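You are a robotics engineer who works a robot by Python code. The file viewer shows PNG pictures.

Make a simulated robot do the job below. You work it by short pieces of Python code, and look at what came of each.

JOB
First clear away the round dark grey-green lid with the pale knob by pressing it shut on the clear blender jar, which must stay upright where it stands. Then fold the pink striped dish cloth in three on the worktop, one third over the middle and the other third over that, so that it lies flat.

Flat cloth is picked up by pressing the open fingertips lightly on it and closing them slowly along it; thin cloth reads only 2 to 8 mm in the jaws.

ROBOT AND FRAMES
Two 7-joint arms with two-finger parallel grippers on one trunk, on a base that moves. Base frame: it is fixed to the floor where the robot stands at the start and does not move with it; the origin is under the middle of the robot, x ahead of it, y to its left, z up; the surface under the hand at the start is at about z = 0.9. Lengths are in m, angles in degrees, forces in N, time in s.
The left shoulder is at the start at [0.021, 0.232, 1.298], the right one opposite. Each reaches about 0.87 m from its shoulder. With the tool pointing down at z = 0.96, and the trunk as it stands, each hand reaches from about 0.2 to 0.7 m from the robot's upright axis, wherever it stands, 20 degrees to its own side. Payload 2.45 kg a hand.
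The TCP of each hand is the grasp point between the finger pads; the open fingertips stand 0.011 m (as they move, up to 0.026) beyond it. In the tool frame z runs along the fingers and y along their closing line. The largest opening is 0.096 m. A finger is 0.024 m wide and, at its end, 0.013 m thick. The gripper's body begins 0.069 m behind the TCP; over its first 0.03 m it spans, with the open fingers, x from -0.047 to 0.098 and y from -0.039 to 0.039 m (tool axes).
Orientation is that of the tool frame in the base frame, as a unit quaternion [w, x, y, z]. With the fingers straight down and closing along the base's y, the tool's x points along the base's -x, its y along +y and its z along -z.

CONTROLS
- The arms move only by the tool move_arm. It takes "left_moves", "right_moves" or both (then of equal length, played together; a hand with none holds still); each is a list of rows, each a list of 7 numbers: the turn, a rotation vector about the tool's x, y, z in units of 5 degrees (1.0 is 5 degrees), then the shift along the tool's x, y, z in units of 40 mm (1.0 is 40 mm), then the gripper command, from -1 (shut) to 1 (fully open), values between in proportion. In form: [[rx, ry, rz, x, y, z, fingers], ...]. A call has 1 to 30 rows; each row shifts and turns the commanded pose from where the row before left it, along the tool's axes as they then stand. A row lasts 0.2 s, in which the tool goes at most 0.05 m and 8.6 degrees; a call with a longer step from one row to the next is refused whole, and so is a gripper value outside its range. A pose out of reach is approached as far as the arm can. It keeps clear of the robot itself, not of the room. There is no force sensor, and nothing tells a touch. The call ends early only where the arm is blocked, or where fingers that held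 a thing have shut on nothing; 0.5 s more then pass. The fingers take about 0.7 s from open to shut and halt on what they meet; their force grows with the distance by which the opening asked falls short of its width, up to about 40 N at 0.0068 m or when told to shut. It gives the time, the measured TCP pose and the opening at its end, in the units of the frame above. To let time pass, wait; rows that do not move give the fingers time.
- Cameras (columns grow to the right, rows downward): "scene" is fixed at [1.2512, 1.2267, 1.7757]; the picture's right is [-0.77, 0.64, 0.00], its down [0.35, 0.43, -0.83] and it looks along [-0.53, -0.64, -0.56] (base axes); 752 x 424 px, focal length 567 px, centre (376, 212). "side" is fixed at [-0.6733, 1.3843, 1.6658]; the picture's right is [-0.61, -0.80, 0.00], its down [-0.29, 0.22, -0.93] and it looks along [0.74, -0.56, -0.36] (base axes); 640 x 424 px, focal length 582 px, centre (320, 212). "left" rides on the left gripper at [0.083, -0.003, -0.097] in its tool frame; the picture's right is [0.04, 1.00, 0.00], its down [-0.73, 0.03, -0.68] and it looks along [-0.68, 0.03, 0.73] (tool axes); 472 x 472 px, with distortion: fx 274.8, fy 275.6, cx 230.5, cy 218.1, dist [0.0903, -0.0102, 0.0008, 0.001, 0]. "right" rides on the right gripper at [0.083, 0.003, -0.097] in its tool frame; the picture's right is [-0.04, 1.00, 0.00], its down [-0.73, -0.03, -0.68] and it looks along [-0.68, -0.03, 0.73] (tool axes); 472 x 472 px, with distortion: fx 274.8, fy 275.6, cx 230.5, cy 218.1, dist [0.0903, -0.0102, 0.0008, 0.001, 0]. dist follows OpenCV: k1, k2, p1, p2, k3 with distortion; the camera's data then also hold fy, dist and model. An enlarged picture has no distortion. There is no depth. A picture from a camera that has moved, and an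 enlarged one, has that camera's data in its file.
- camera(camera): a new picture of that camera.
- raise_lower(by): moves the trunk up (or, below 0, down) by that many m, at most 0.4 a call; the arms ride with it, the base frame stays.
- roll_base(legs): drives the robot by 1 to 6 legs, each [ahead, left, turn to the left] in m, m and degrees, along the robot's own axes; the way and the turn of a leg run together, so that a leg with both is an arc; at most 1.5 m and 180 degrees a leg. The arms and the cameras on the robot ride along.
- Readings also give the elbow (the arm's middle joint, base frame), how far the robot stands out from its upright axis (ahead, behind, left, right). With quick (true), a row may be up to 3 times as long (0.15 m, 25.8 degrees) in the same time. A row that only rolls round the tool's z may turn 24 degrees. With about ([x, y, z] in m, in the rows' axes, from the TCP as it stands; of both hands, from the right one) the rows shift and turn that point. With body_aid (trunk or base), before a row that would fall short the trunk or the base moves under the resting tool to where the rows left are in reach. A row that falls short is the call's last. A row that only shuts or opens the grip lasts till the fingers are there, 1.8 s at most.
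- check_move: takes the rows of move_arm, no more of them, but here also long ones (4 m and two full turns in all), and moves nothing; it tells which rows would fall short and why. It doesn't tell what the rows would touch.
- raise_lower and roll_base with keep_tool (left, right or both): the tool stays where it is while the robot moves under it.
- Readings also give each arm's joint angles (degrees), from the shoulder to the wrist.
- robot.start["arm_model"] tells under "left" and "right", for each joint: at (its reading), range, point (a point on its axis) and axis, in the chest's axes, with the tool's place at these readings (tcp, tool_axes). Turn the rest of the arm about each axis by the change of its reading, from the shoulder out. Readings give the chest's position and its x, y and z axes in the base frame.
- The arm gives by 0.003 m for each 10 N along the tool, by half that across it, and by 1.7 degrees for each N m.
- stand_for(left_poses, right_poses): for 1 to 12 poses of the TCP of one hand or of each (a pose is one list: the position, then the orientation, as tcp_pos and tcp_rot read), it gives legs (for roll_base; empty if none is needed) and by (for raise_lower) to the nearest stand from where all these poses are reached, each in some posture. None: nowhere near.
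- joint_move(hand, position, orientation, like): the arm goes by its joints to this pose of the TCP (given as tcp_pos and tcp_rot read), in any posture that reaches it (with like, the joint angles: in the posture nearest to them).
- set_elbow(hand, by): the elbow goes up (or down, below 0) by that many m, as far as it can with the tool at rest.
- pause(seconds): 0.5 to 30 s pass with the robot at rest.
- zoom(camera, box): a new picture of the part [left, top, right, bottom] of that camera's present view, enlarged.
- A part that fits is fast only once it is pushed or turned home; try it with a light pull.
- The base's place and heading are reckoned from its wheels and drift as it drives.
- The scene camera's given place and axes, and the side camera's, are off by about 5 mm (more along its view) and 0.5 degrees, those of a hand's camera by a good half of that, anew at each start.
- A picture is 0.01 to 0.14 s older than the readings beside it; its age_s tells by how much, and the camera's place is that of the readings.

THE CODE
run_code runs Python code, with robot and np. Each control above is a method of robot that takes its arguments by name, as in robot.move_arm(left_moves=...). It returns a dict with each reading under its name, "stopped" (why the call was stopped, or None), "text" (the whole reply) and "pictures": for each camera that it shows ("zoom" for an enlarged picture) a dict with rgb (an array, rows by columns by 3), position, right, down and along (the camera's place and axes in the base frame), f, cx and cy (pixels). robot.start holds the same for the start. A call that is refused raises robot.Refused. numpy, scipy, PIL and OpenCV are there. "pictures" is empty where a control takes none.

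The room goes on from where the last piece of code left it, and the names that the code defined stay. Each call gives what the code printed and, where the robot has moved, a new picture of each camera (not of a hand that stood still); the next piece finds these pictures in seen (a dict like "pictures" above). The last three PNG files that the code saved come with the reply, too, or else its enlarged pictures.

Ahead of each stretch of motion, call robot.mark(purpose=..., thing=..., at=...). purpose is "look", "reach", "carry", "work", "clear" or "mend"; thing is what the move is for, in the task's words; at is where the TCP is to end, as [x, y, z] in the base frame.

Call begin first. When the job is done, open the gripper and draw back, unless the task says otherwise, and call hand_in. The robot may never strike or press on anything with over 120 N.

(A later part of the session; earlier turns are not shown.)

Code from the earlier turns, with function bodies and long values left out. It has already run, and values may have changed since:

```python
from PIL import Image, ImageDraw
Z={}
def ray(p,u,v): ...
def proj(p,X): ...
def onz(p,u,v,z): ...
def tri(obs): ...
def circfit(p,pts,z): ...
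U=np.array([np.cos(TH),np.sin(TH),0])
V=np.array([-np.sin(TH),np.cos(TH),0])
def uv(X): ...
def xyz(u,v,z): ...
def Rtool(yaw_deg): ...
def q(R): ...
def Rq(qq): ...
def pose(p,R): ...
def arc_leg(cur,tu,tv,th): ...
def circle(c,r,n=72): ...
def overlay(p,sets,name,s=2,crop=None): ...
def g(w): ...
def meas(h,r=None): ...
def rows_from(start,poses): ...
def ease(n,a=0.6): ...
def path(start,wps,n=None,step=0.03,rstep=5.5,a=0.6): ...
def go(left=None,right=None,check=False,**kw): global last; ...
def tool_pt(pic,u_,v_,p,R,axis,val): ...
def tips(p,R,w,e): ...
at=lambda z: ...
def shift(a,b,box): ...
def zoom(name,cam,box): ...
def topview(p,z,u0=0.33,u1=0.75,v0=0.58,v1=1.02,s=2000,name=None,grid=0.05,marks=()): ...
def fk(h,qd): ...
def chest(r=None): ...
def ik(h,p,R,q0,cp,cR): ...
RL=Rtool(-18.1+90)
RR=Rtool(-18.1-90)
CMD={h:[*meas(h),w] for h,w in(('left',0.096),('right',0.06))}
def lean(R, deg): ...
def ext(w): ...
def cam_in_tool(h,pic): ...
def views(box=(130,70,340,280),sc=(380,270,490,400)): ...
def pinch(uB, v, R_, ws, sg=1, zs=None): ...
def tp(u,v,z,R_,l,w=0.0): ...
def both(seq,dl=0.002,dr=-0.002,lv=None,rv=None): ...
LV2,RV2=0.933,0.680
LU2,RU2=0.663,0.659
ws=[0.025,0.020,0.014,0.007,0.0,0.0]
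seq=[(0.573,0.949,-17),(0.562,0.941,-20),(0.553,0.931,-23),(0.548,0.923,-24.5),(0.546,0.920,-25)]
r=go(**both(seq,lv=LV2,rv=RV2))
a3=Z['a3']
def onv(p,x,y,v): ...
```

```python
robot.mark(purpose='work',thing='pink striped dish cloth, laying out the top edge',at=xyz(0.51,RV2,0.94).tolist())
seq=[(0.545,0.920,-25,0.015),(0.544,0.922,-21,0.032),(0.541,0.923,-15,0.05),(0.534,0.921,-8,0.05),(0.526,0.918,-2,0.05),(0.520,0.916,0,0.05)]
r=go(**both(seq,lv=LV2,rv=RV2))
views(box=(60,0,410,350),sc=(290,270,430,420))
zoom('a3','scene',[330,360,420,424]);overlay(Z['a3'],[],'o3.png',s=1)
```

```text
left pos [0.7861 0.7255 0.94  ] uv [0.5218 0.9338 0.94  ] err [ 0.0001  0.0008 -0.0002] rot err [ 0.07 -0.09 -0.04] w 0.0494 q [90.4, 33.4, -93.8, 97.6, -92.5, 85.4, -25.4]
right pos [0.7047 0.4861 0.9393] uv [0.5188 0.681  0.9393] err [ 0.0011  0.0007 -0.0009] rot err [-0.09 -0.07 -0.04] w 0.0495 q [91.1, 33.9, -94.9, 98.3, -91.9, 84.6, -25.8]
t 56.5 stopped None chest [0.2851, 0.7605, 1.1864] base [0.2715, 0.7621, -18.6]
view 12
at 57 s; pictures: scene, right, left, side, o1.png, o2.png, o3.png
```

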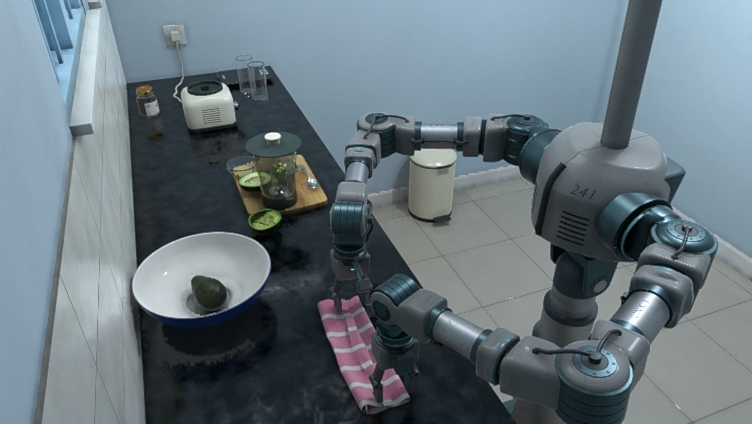

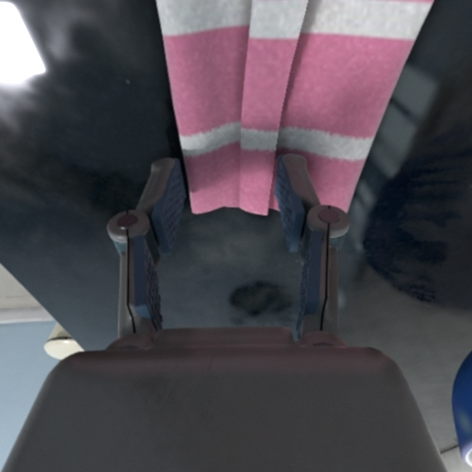

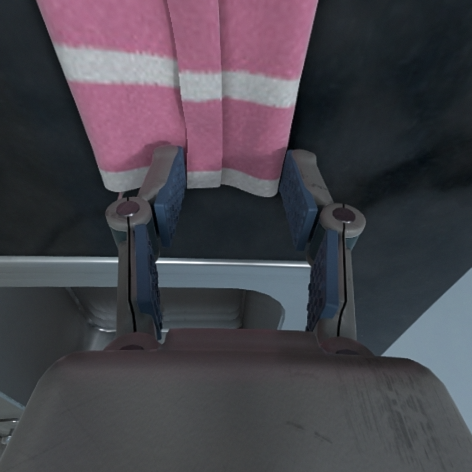

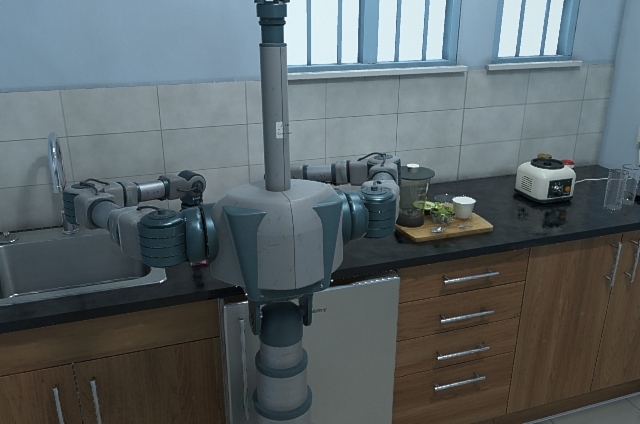

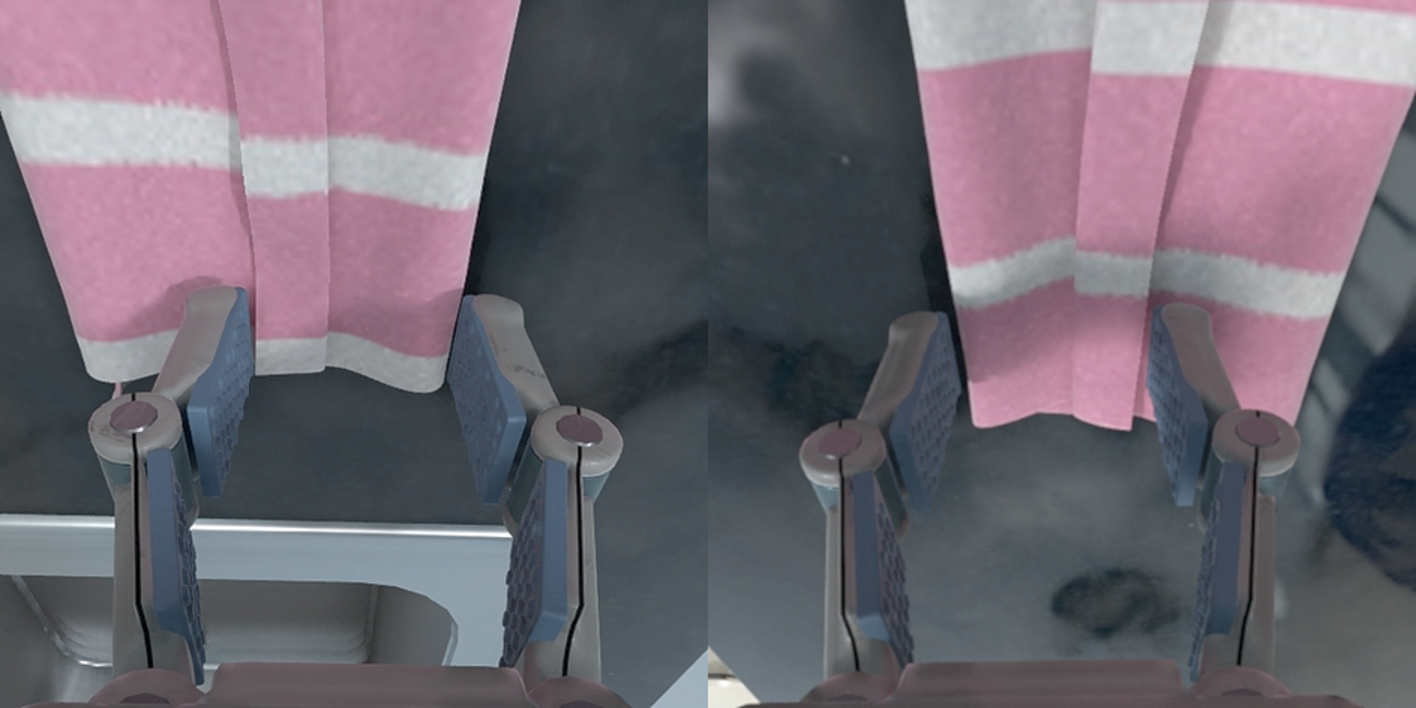

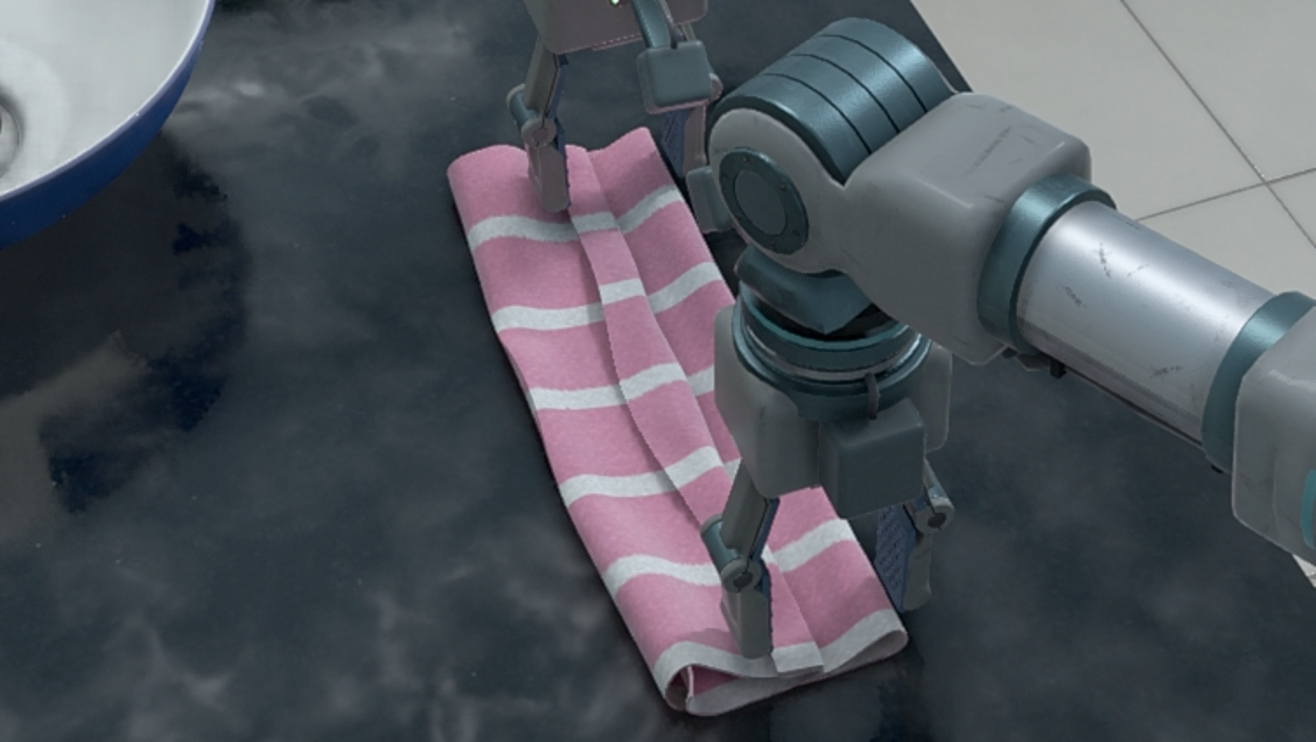

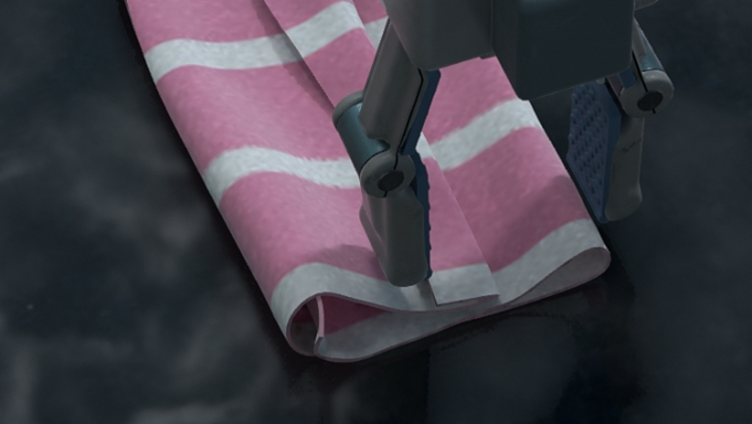

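```python
L,Rr_,Sx,a3=Z['L12'],Z['R12'],Z['S12'],Z['a3']
f=lambda p,x,y:(p,x/1.5,y/1.5)
for n,o in dict(Ledge=[f(L,256,377),(a3,436,305)],Lhinge=[f(L,326,371),(a3,498,296)],Lloop=[f(L,112,383),(a3,318,293)],
  Rcorner=[f(Rr_,1132-708,431),(Sx,564/1.75,146/1.75)],Rhinge=[f(Rr_,1073-708,415),(Sx,590/1.75,151/1.75)],
  Rstripe_edge=[f(Rr_,1151-708,258),(Sx,578/1.75,232/1.75)],Rstripe_hinge=[f(Rr_,1075-708,250),(Sx,619/1.75,229/1.75)],
  R2_edge=[f(Rr_,1192-708,75),(Sx,598/1.75,287/1.75)]).items():
    X,res=tri(o);print(n,uv(X),res[0])
for z in(0.906,0.91,0.914,0.918):
    print(z,'L edge',uv(onz(*f(L,254,300),z)),'L hinge',uv(onz(*f(L,328,300),z)),'R edge',uv(onz(*f(Rr_,1143-708,340),z)),'R hinge',uv(onz(*f(Rr_,1074-708,340),z)))
print('A pad tips',uv(onz(*f(L,246,292),0.916)),uv(onz(*f(L,250,372),0.916)),uv(onz(*f(Rr_,1154-708,310),0.915)),uv(onz(*f(Rr_,1147-708,388),0.915)))
```

```text
Ledge [0.5502 0.9462 0.9094] [ 0.0019 -0.0014 -0.0002]
Lhinge [0.5314 0.9464 0.9052] [ 0.0023 -0.0014 -0.0004]
Lloop [0.5832 0.94   0.9222] [ 0.0011 -0.0011  0.0001]
Rcorner [0.538  0.6566 0.9186] [ 0.      0.0007 -0.0006]
Rhinge [0.5223 0.6463 0.9004] [-0.  0. -0.]
Rstripe_edge [0.5436 0.6964 0.9017] [ 0.0007 -0.0013  0.0006]
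Rstripe_hinge [0.5251 0.6981 0.8989] [ 0.001  -0.0012  0.0004]
R2_edge [0.548  0.7368 0.9081] [ 0.001  -0.0013  0.0004]
0.906 L edge [0.5473 0.9253 0.906 ] L hinge [0.5286 0.9245 0.906 ] R edge [0.5414 0.6766 0.906 ] R hinge [0.523  0.6774 0.906 ]
0.91 L edge [0.5467 0.923  0.91  ] L hinge [0.5286 0.9223 0.91  ] R edge [0.5407 0.6793 0.91  ] R hinge [0.5229 0.68   0.91  ]
0.914 L edge [0.5461 0.9207 0.914 ] L hinge [0.5285 0.92   0.914 ] R edge [0.5401 0.6819 0.914 ] R hinge [0.5228 0.6826 0.914 ]
0.918 L edge [0.5455 0.9184 0.918 ] L hinge [0.5285 0.9177 0.918 ] R edge [0.5395 0.6845 0.918 ] R hinge [0.5228 0.6852 0.918 ]
A pad tips [0.5475 0.9175 0.916 ] [0.5482 0.9404 0.916 ] [0.542  0.6909 0.915 ] [0.542  0.6674 0.915 ]
at 57 s; pictures: none, as the robot has not moved
```

```python
def padA(seq,w=0.058):
    # seq: (du of the trailing pad from its present place, tip height)
    return dict(left=[tp(0.547+s[0]-w/2,LV2,s[1]-0.0005,RL,0,w) for s in seq],right=[tp(0.5425+s[0]-w/2,RV2,s[1]+0.002,RR,0,w) for s in seq])
robot.mark(purpose='mend',thing='pink striped dish cloth, hem folded back at the top edge',at=xyz(0.495,RV2,0.94).tolist())
seq=[(0.003,0.915),(0.003,0.910),(0.002,0.9065),(-0.002,0.9065),(-0.0045,0.909),(-0.008,0.913),(-0.013,0.916),(-0.019,0.917)]
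r=go(**padA(seq))
views(box=(60,0,410,350),sc=(290,270,430,420))
zoom('a3','scene',[330,360,420,424]);overlay(Z['a3'],[],'o3.png',s=1)
```

```text
left pos [0.7648 0.7332 0.9386] uv [0.4992 0.9345 0.9386] err [ 0.0006  0.0014 -0.0007] rot err [ 0.07 -0.09 -0.04] w 0.0576 q [91.0, 35.4, -94.9, 103.1, -92.5, 84.7, -21.9]
right pos [0.682  0.494  0.9393] uv [0.4948 0.6814 0.9393] err [ 0.0007  0.0013 -0.0025] rot err [-0.07  0.09 -0.04] w 0.0575 q [91.1, 35.7, -94.8, 103.7, -92.3, 84.8, -22.1]
t 59.1 stopped None chest [0.2848, 0.7607, 1.1863] base [0.2714, 0.7622, -18.6]
view 13
at 59 s; pictures: scene, right, left, side, o1.png, o2.png, o3.png
```

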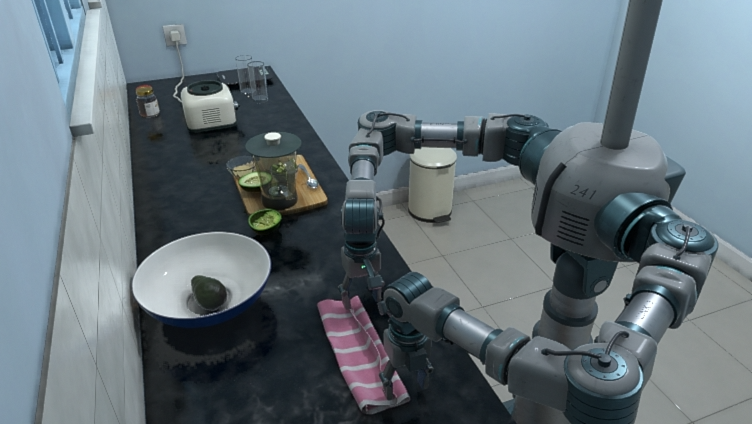

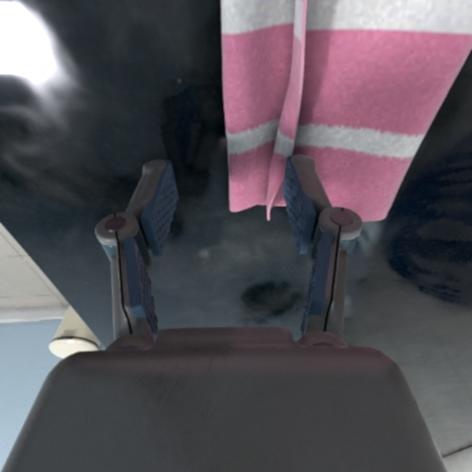

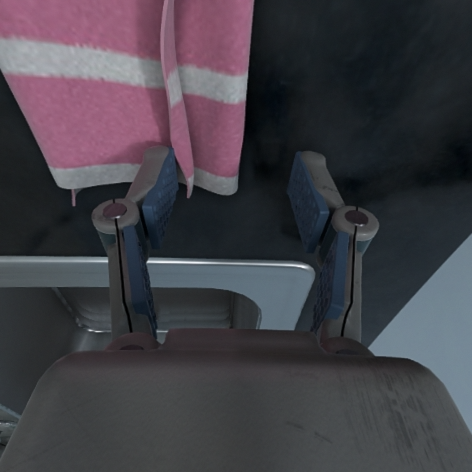

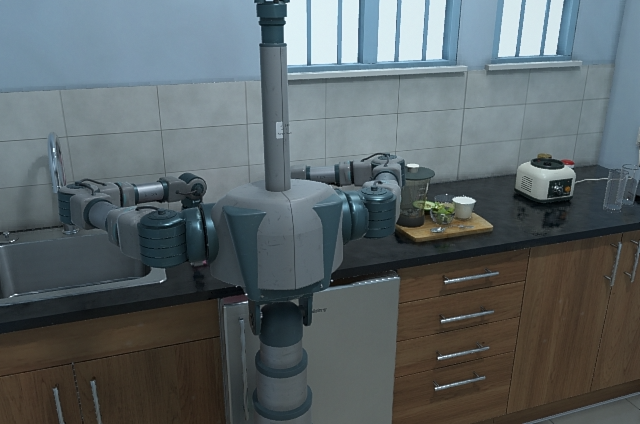

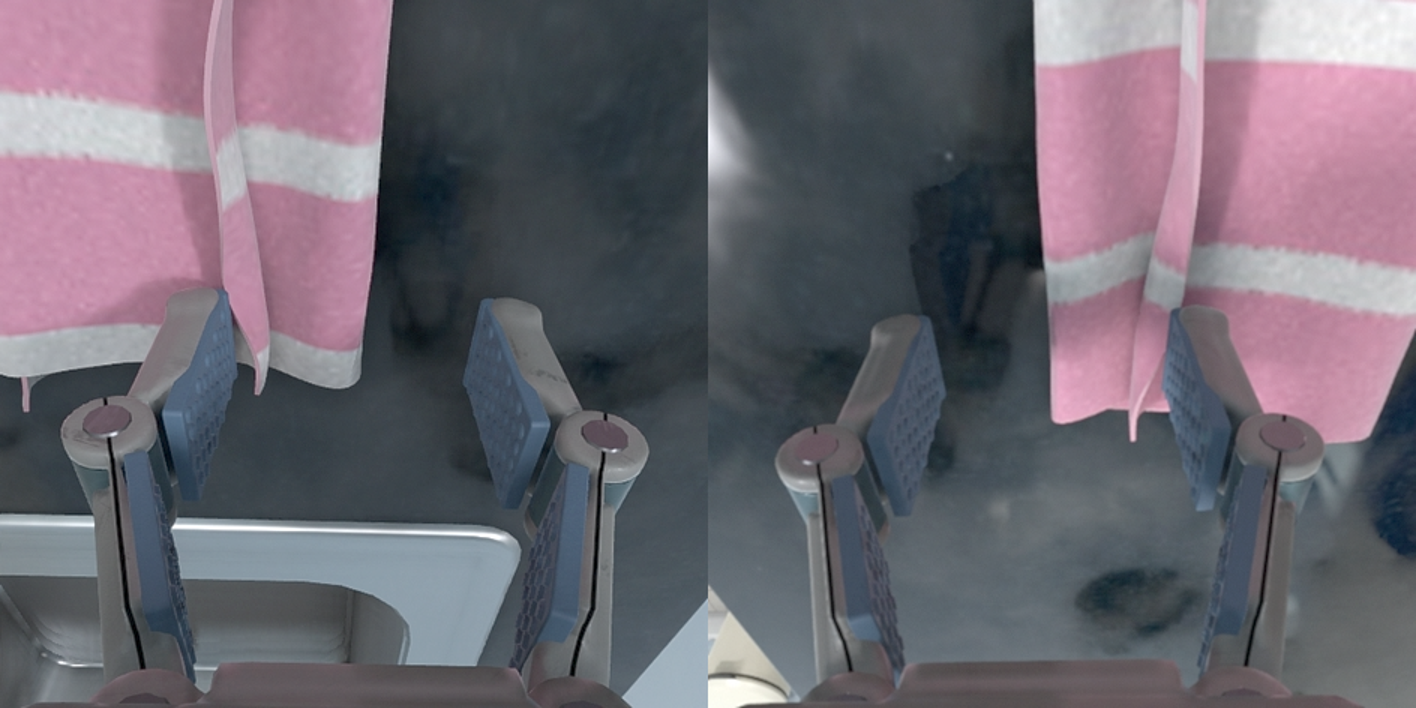

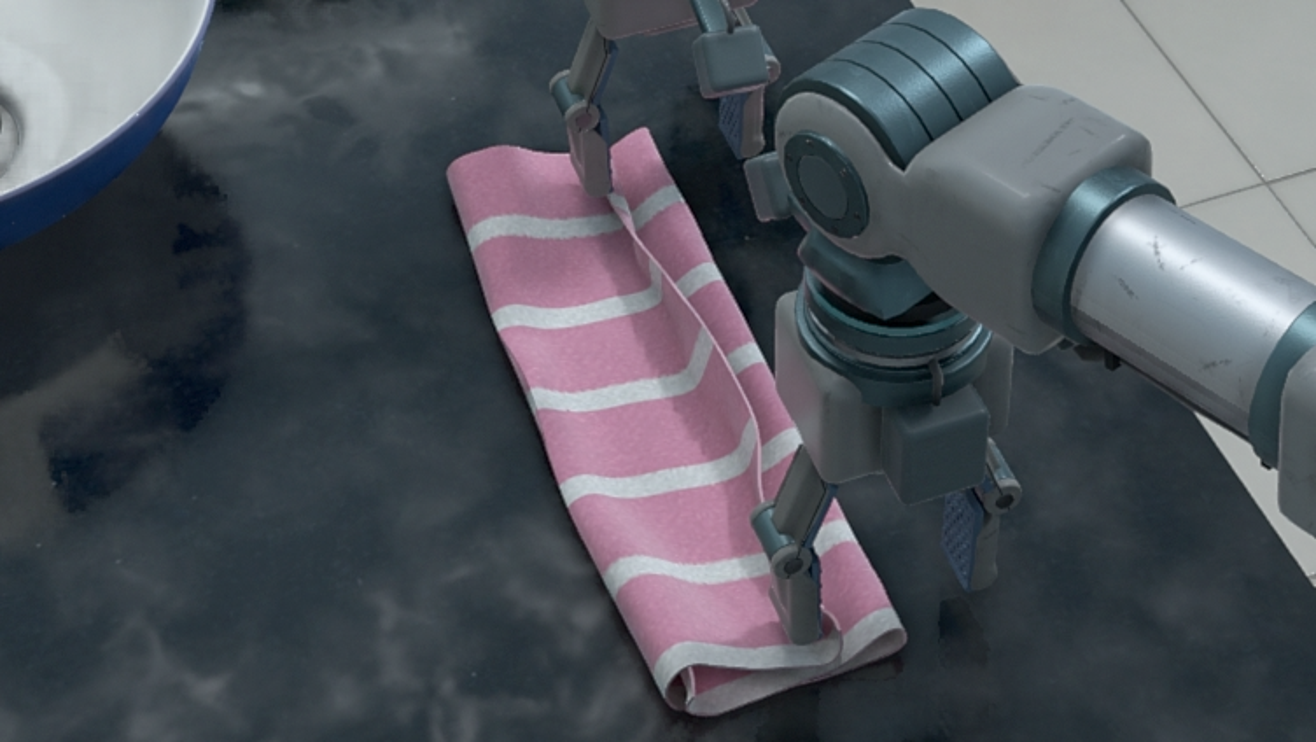

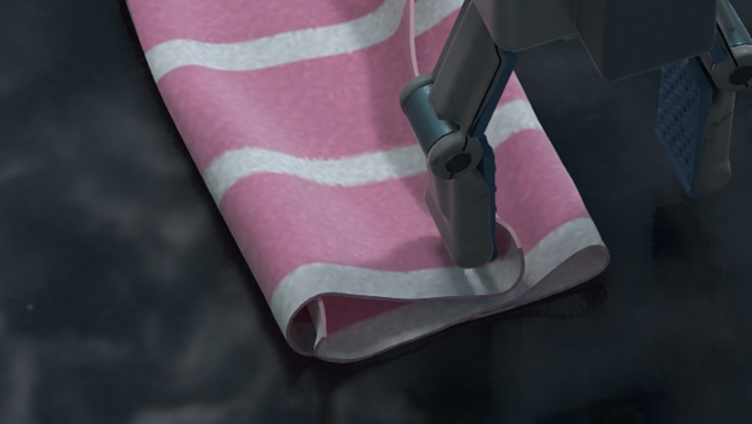

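```python
seq=[(-0.025,0.919),(-0.031,0.919),(-0.037,0.917),(-0.042,0.913),(-0.044,0.908),(-0.044,0.9045),(-0.044,0.9045)]
r=go(**padA(seq))
views(box=(60,0,410,350),sc=(290,270,430,420))
zoom('a3','scene',[330,360,420,424]);overlay(Z['a3'],[],'o3.png',s=1)
```

```text
left pos [0.7408 0.7403 0.9275] uv [0.4741 0.9338 0.9275] err [0.0004 0.0007 0.0007] rot err [ 0.07 -0.09 -0.04] w 0.0576 q [90.0, 36.8, -95.5, 108.4, -94.2, 84.1, -17.9]
right pos [0.6583 0.5035 0.9284] uv [0.4693 0.6831 0.9284] err [ 0.0008  0.003  -0.0009] rot err [-0.09 -0.07 -0.04] w 0.0575 q [90.9, 37.2, -96.7, 109.2, -93.7, 83.2, -18.0]
t 60.8 stopped None chest [0.2846, 0.7599, 1.185] base [0.2715, 0.7622, -18.6]
view 14
at 61 s; pictures: scene, right, left, side, o1.png, o2.png, o3.png
```

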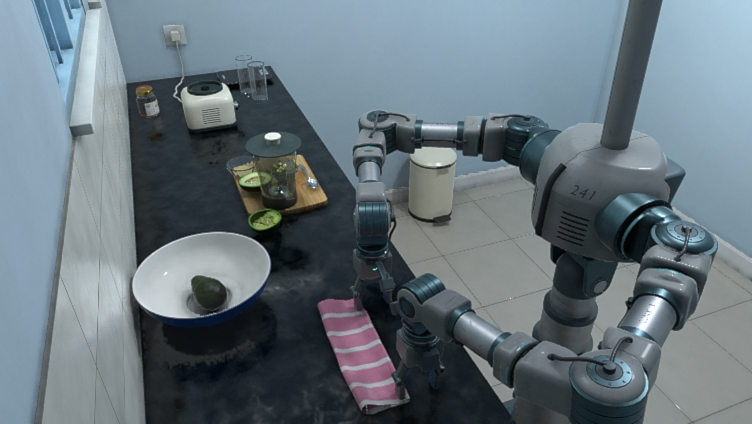

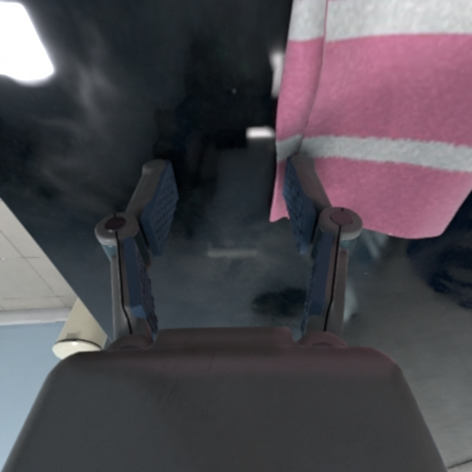

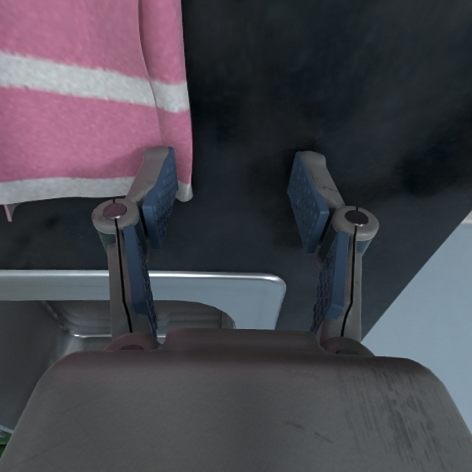

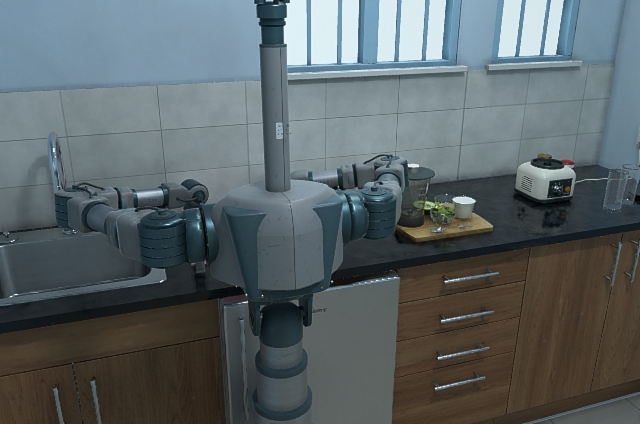

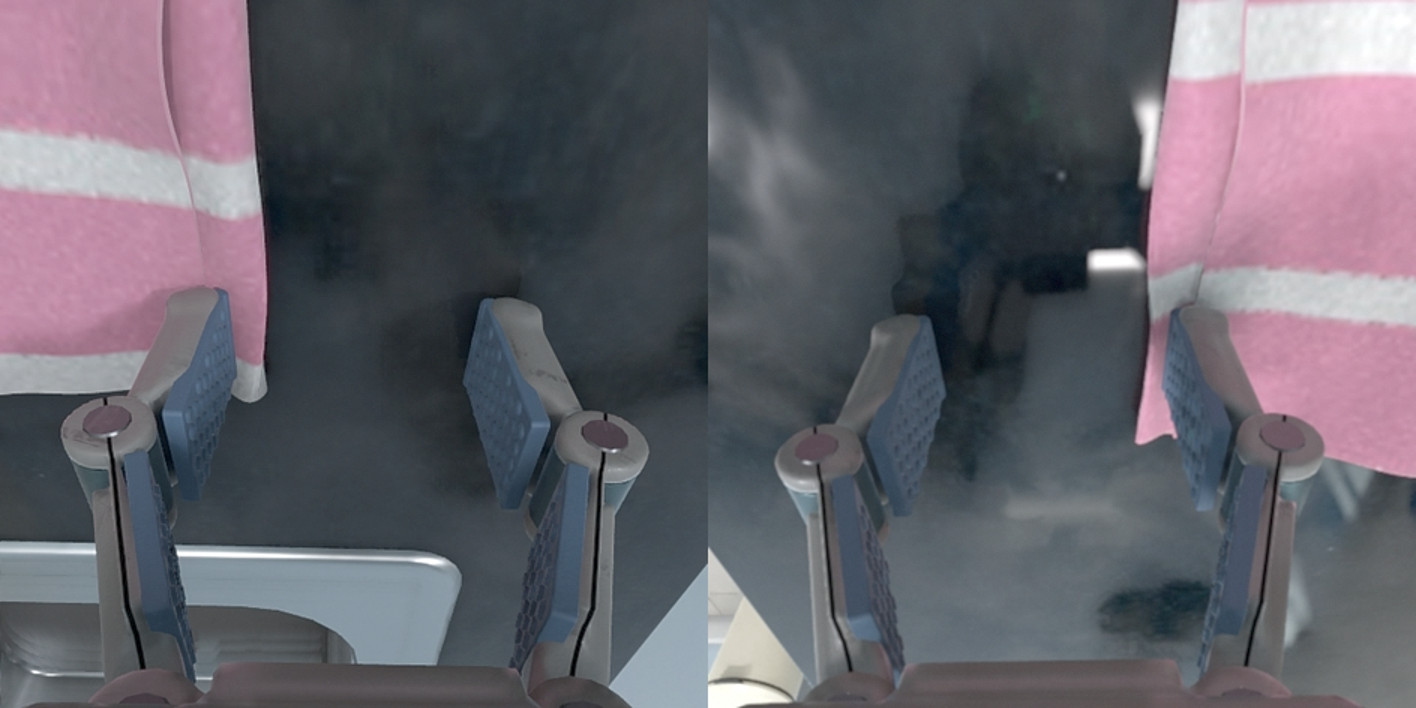

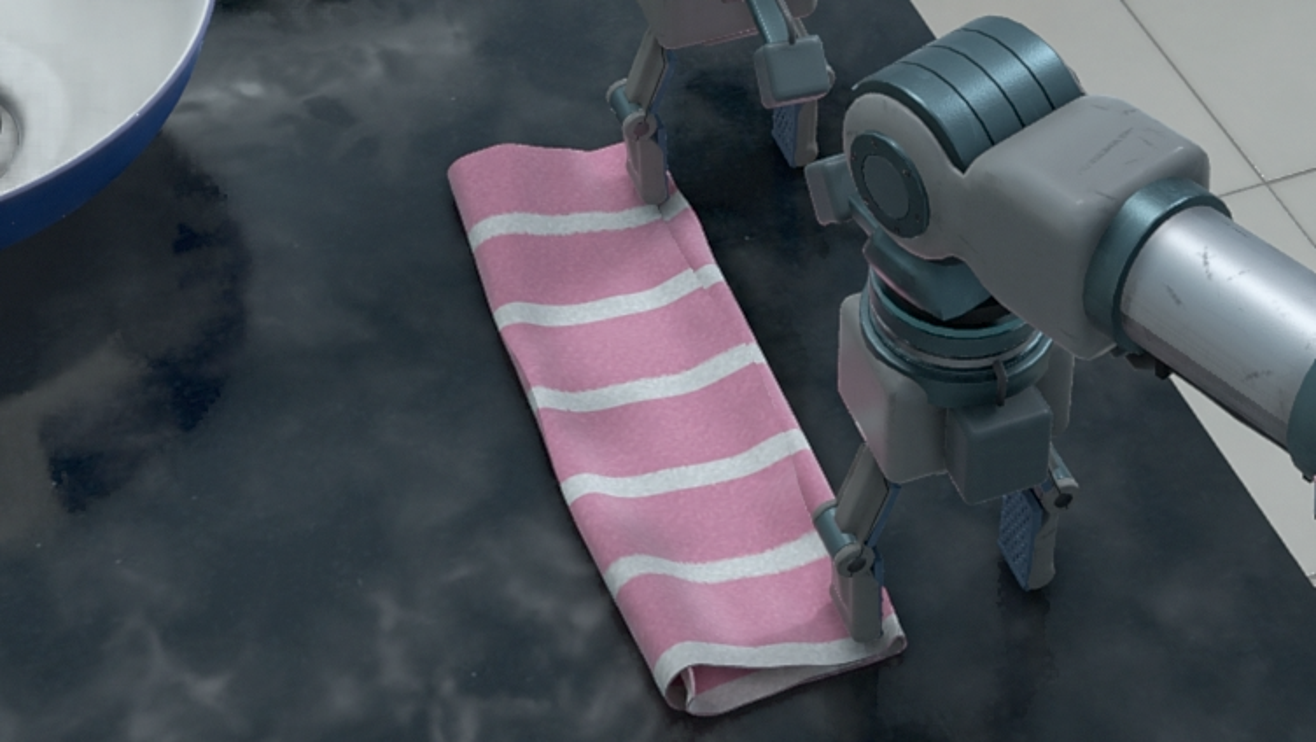

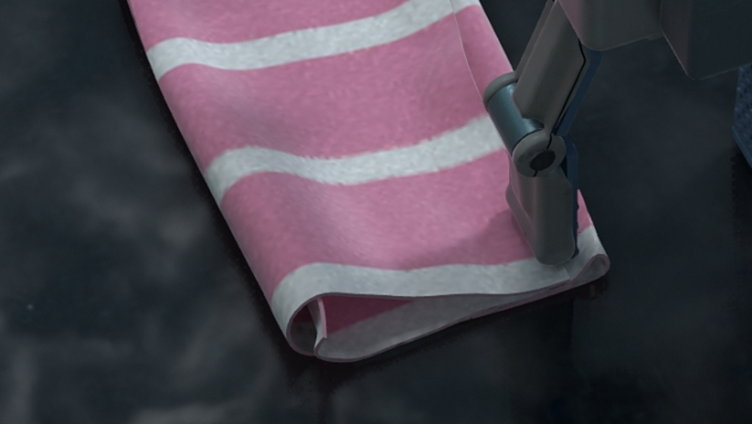

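```python
robot.mark(purpose='clear',thing='pink striped dish cloth',at=xyz(0.469,RV2,0.98).tolist())
r=go(**padA([(-0.044,0.912),(-0.044,0.93),(-0.044,0.955)]))
views(box=(0,0,472,300),sc=(290,270,430,420))
zoom('a3','scene',[330,360,420,424]);overlay(Z['a3'],[],'o3.png',s=2)
zoom('Lf','left',[20,0,260,240]);zoom('Rf','right',[200,0,440,240])
Image.fromarray(np.hstack([Z['Lf']['rgb'],Z['Rf']['rgb']])).resize((1416,708),Image.BICUBIC).save('o1.png')
```

```text
left pos [0.7404 0.7409 0.9782] uv [0.4736 0.9343 0.9782] err [-0.      0.0013  0.0009] rot err [ 0.07 -0.09 -0.04] w 0.0576 q [94.2, 37.4, -92.2, 109.3, -89.2, 88.5, -17.9]
right pos [0.6578 0.5016 0.9785] uv [0.4694 0.6811 0.9785] err [ 0.0003  0.0011 -0.0013] rot err [ 0.    0.   -0.04] w 0.0575 q [95.1, 37.9, -93.3, 110.0, -88.5, 87.7, -18.3]
t 61.9 stopped None chest [0.2846, 0.7598, 1.185] base [0.2715, 0.7621, -18.6]
view 15
at 62 s; pictures: scene, right, left, side, o2.png, o3.png, o1.png
```

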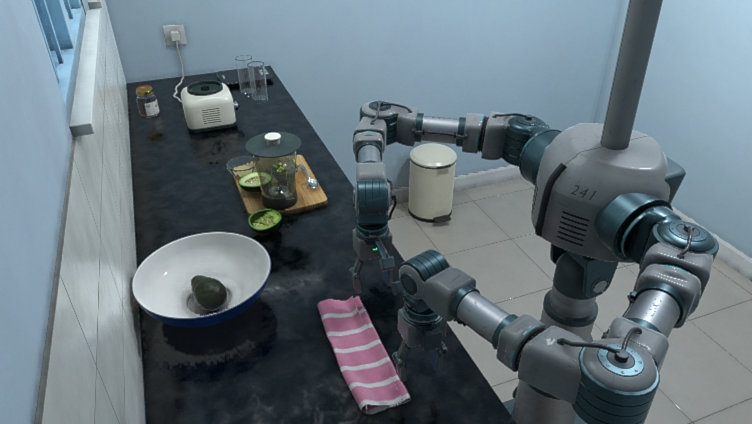

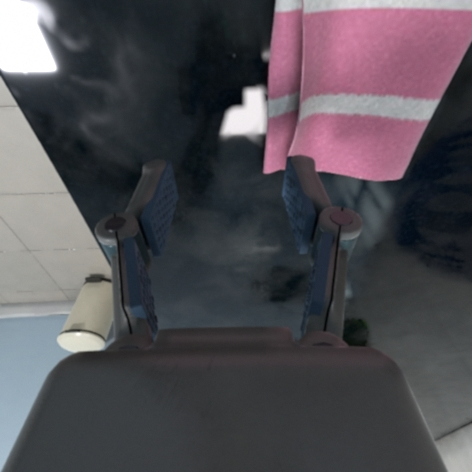

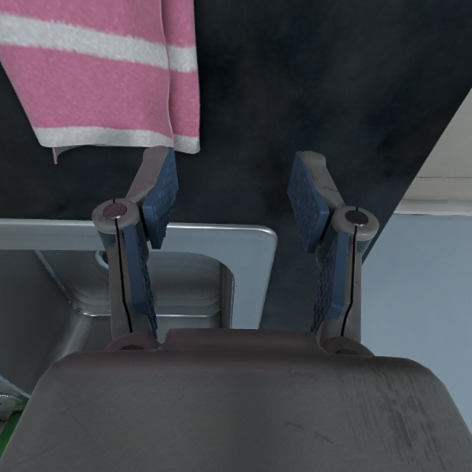

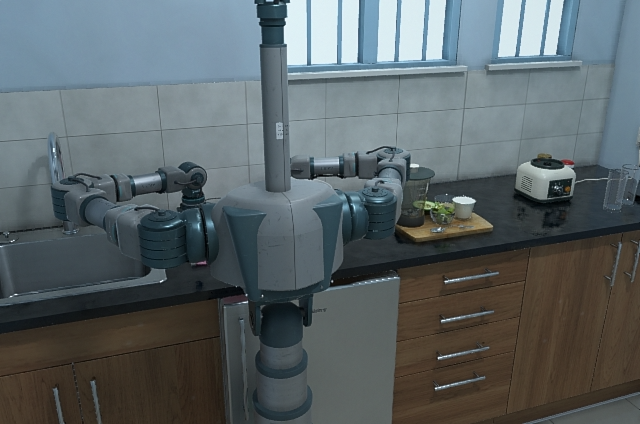

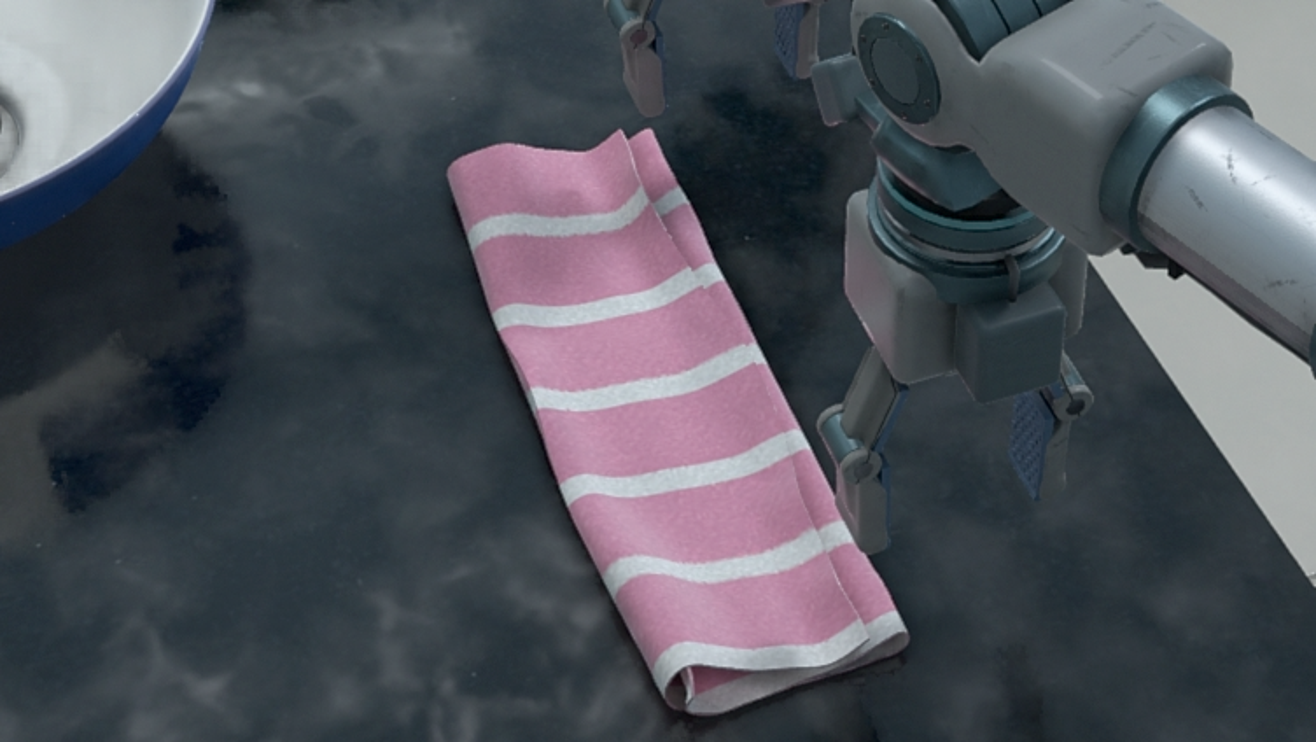

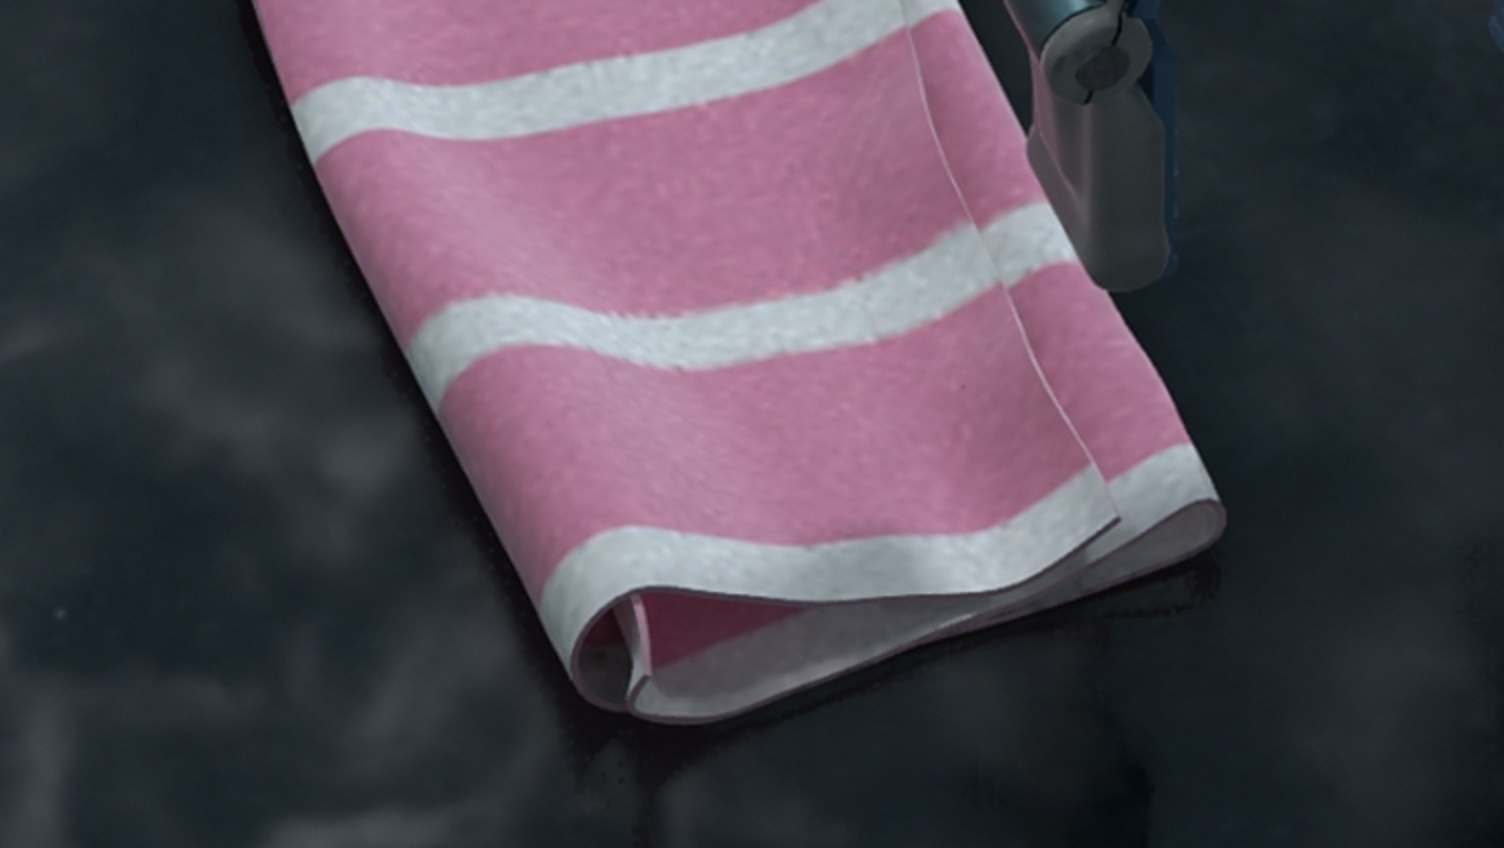

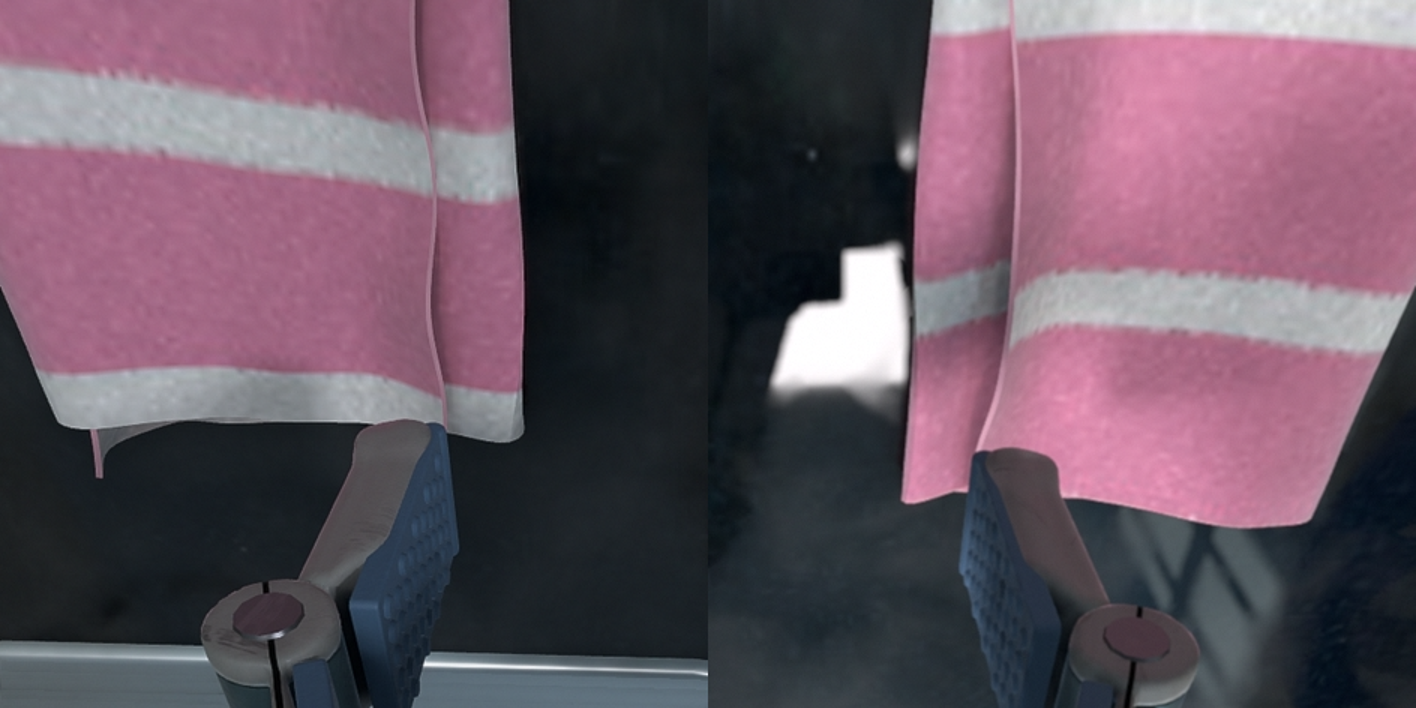

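```python
L,Rr_,Sx,a3=Z['Lf'],Z['Rf'],Z['S15'],Z['a3']
for n,o in dict(Lloop=[f(L,95,429),(a3,650/2,587/2)],Rloop=[f(Rr_,1250-708,527),(Sx,503/1.75,143/1.75)],Ltopedge=[f(L,436,196),(a3,1001/2,280/2)],Rtopedge=[f(Rr_,1010-708,345),(Sx,640/1.75,187/1.75)]).items():
    X,res=tri(o);print(n,uv(X),res[0])
print('width L',uv(onz(*f(L,30,340),0.912))[0]-uv(onz(*f(L,523,340),0.906))[0],'R',uv(onz(*f(Rr_,1370-708,380),0.912))[0]-uv(onz(*f(Rr_,912-708,380),0.906))[0])
robot.mark(purpose='clear',thing='pink striped dish cloth',at=xyz(0.40,0.655,1.08).tolist())
pl=path(CMD['left'],[(xyz(0.40,0.96,1.08),RL,0.096)],n=6);pr=path(CMD['right'],[(xyz(0.40,0.655,1.08),RR,0.096)],n=6)
r=go(left=pl,right=pr)
zoom('fin1','scene',[280,280,440,424]);zoom('sc_rimF','scene',[232,122,316,192]);zoom('sc_bowlF','scene',[120,220,290,340])
print('lid',shift('sc_rim9','sc_rimF',[470,60,550,170]),'bowl',shift('sc_bowl','sc_bowlF',[480,60,630,280]))
zoom('fin2','side',[370,150,470,250])
Image.fromarray(Z['fin1']['rgb']).save('o1.png');Image.fromarray(Z['fin2']['rgb']).save('o2.png')
```

```text
Lloop [0.5812 0.9396 0.9201] [ 0.0009 -0.0012  0.0003]
Rloop [0.5649 0.6546 0.9262] [ 0.     -0.0003  0.0003]
Ltopedge [0.5105 0.8973 0.9043] [ 0.0014 -0.0014  0.0001]
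Rtopedge [0.5126 0.6901 0.9123] [ 0.0005 -0.001   0.0006]
width L 0.0971973060266127 R 0.0929358419595473
left pos [0.6788 0.7868 1.0794] uv [0.4008 0.9588 1.0794] err [ 0.0003 -0.0014 -0.0006] rot err [ 0.    0.   -0.04] w 0.0957 q [105.1, 44.8, -84.9, 122.6, -74.9, 96.9, -10.7]
right pos [0.5862 0.4995 1.0787] uv [0.402  0.6569 1.0787] err [ 0.0025  0.0012 -0.0013] rot err [0.   0.   0.03] w 0.0959 q [106.5, 45.1, -87.0, 122.5, -74.7, 95.4, -12.0]
t 63.5 stopped None chest [0.284, 0.7592, 1.1824] base [0.2714, 0.7622, -18.6]
lid (0, 0, 0.96) bowl (0, 0, 1.0)
at 63 s; pictures: scene, right, left, side, o1.png, o2.png
```

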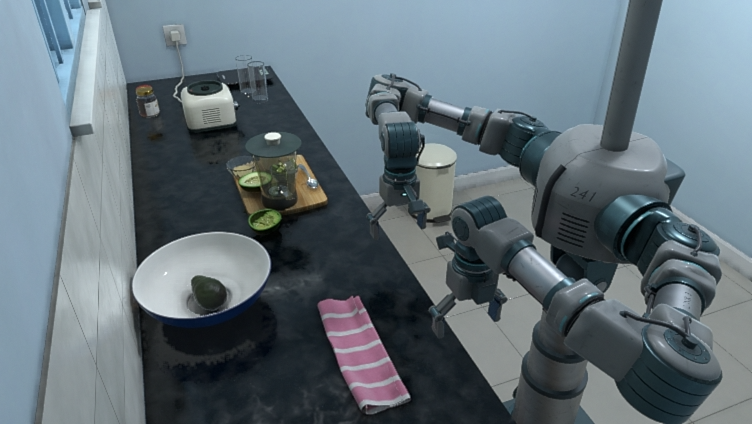

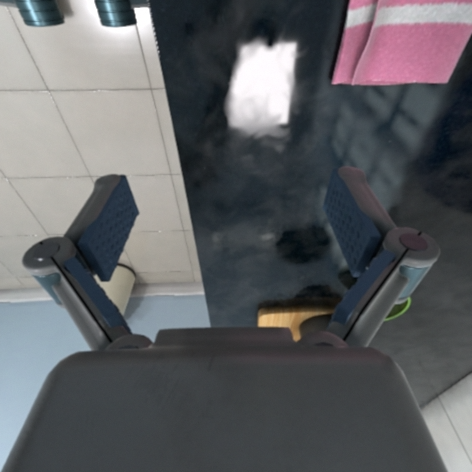

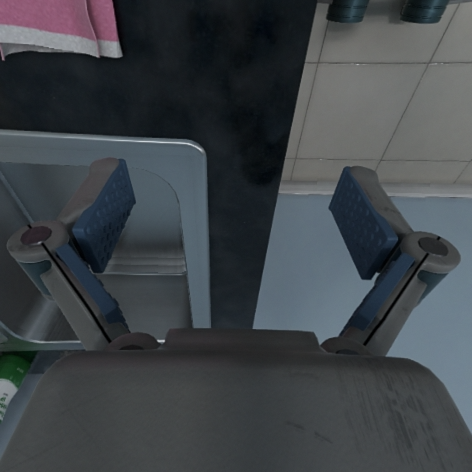

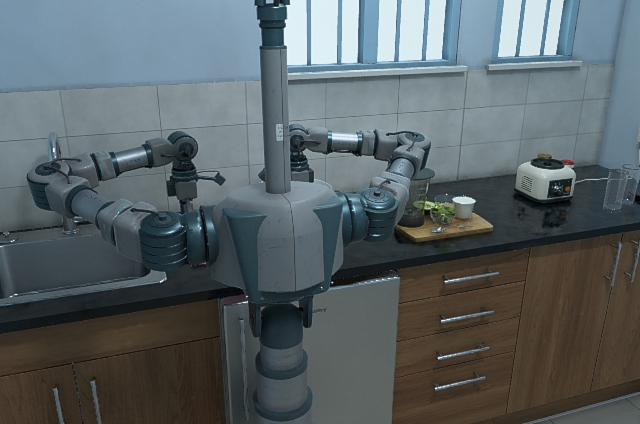

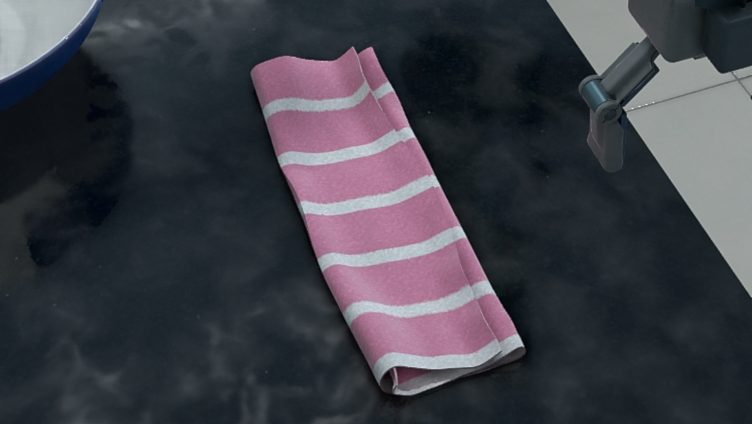

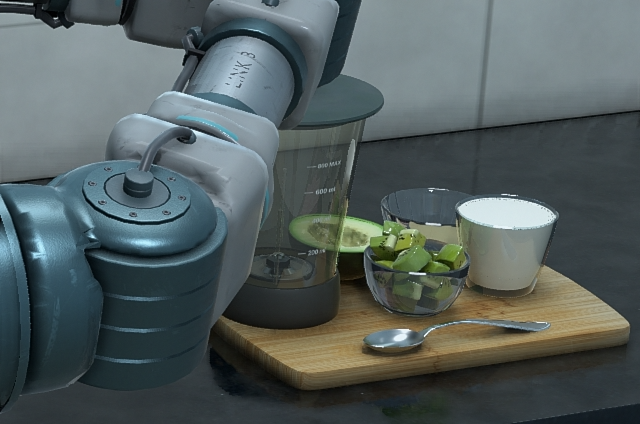

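```python
zoom('Rg','right',[325,0,472,120])
def outline(p,x0,x1,y0,y1,bottom=True):
    im=p['rgb'].astype(int);m=(im[...,0]-im[...,1]>30)&(im[...,0]>110);pts=[]
    for x in range(x0,x1,2):
        ys=np.nonzero(m[y0:y1,x])[0]
        if len(ys): pts.append((x+.5,(ys.max()+1 if bottom else ys.min())+y0))
    return np.array(pts)
A_=outline(Z['Rf'],240,402,300,380);B_=outline(Z['S15'],256,352,60,110,bottom=False)
for a in A_[::8]:
    zs=np.arange(0.895,0.945,0.0005);X=np.array([onz(Z['Rf'],*a,z) for z in zs]);pp_=proj(Z['S15'],X+0.003*U)
    d=np.linalg.norm(pp_[:,None]-B_[None],axis=2).min(1);print(uv(X[d.argmin()]),round(d.min(),1))
overlay(Z['Rg'],[],'o1.png')
```

```text
[0.5311 0.6515 0.9075] 0.6
[0.5352 0.6534 0.912 ] 0.2
[0.54   0.6538 0.914 ] 0.2
[0.5448 0.6537 0.916 ] 0.7
[0.5487 0.6547 0.92  ] 0.3
[0.5533 0.6543 0.922 ] 0.2
[0.558  0.654  0.9235] 0.2
[0.5626 0.654  0.925 ] 0.2
[0.5662 0.6557 0.9275] 0.2
[0.571  0.6562 0.9275] 0.5
[0.5724 0.6608 0.932 ] 0.2
at 63 s; pictures: o1.png
```

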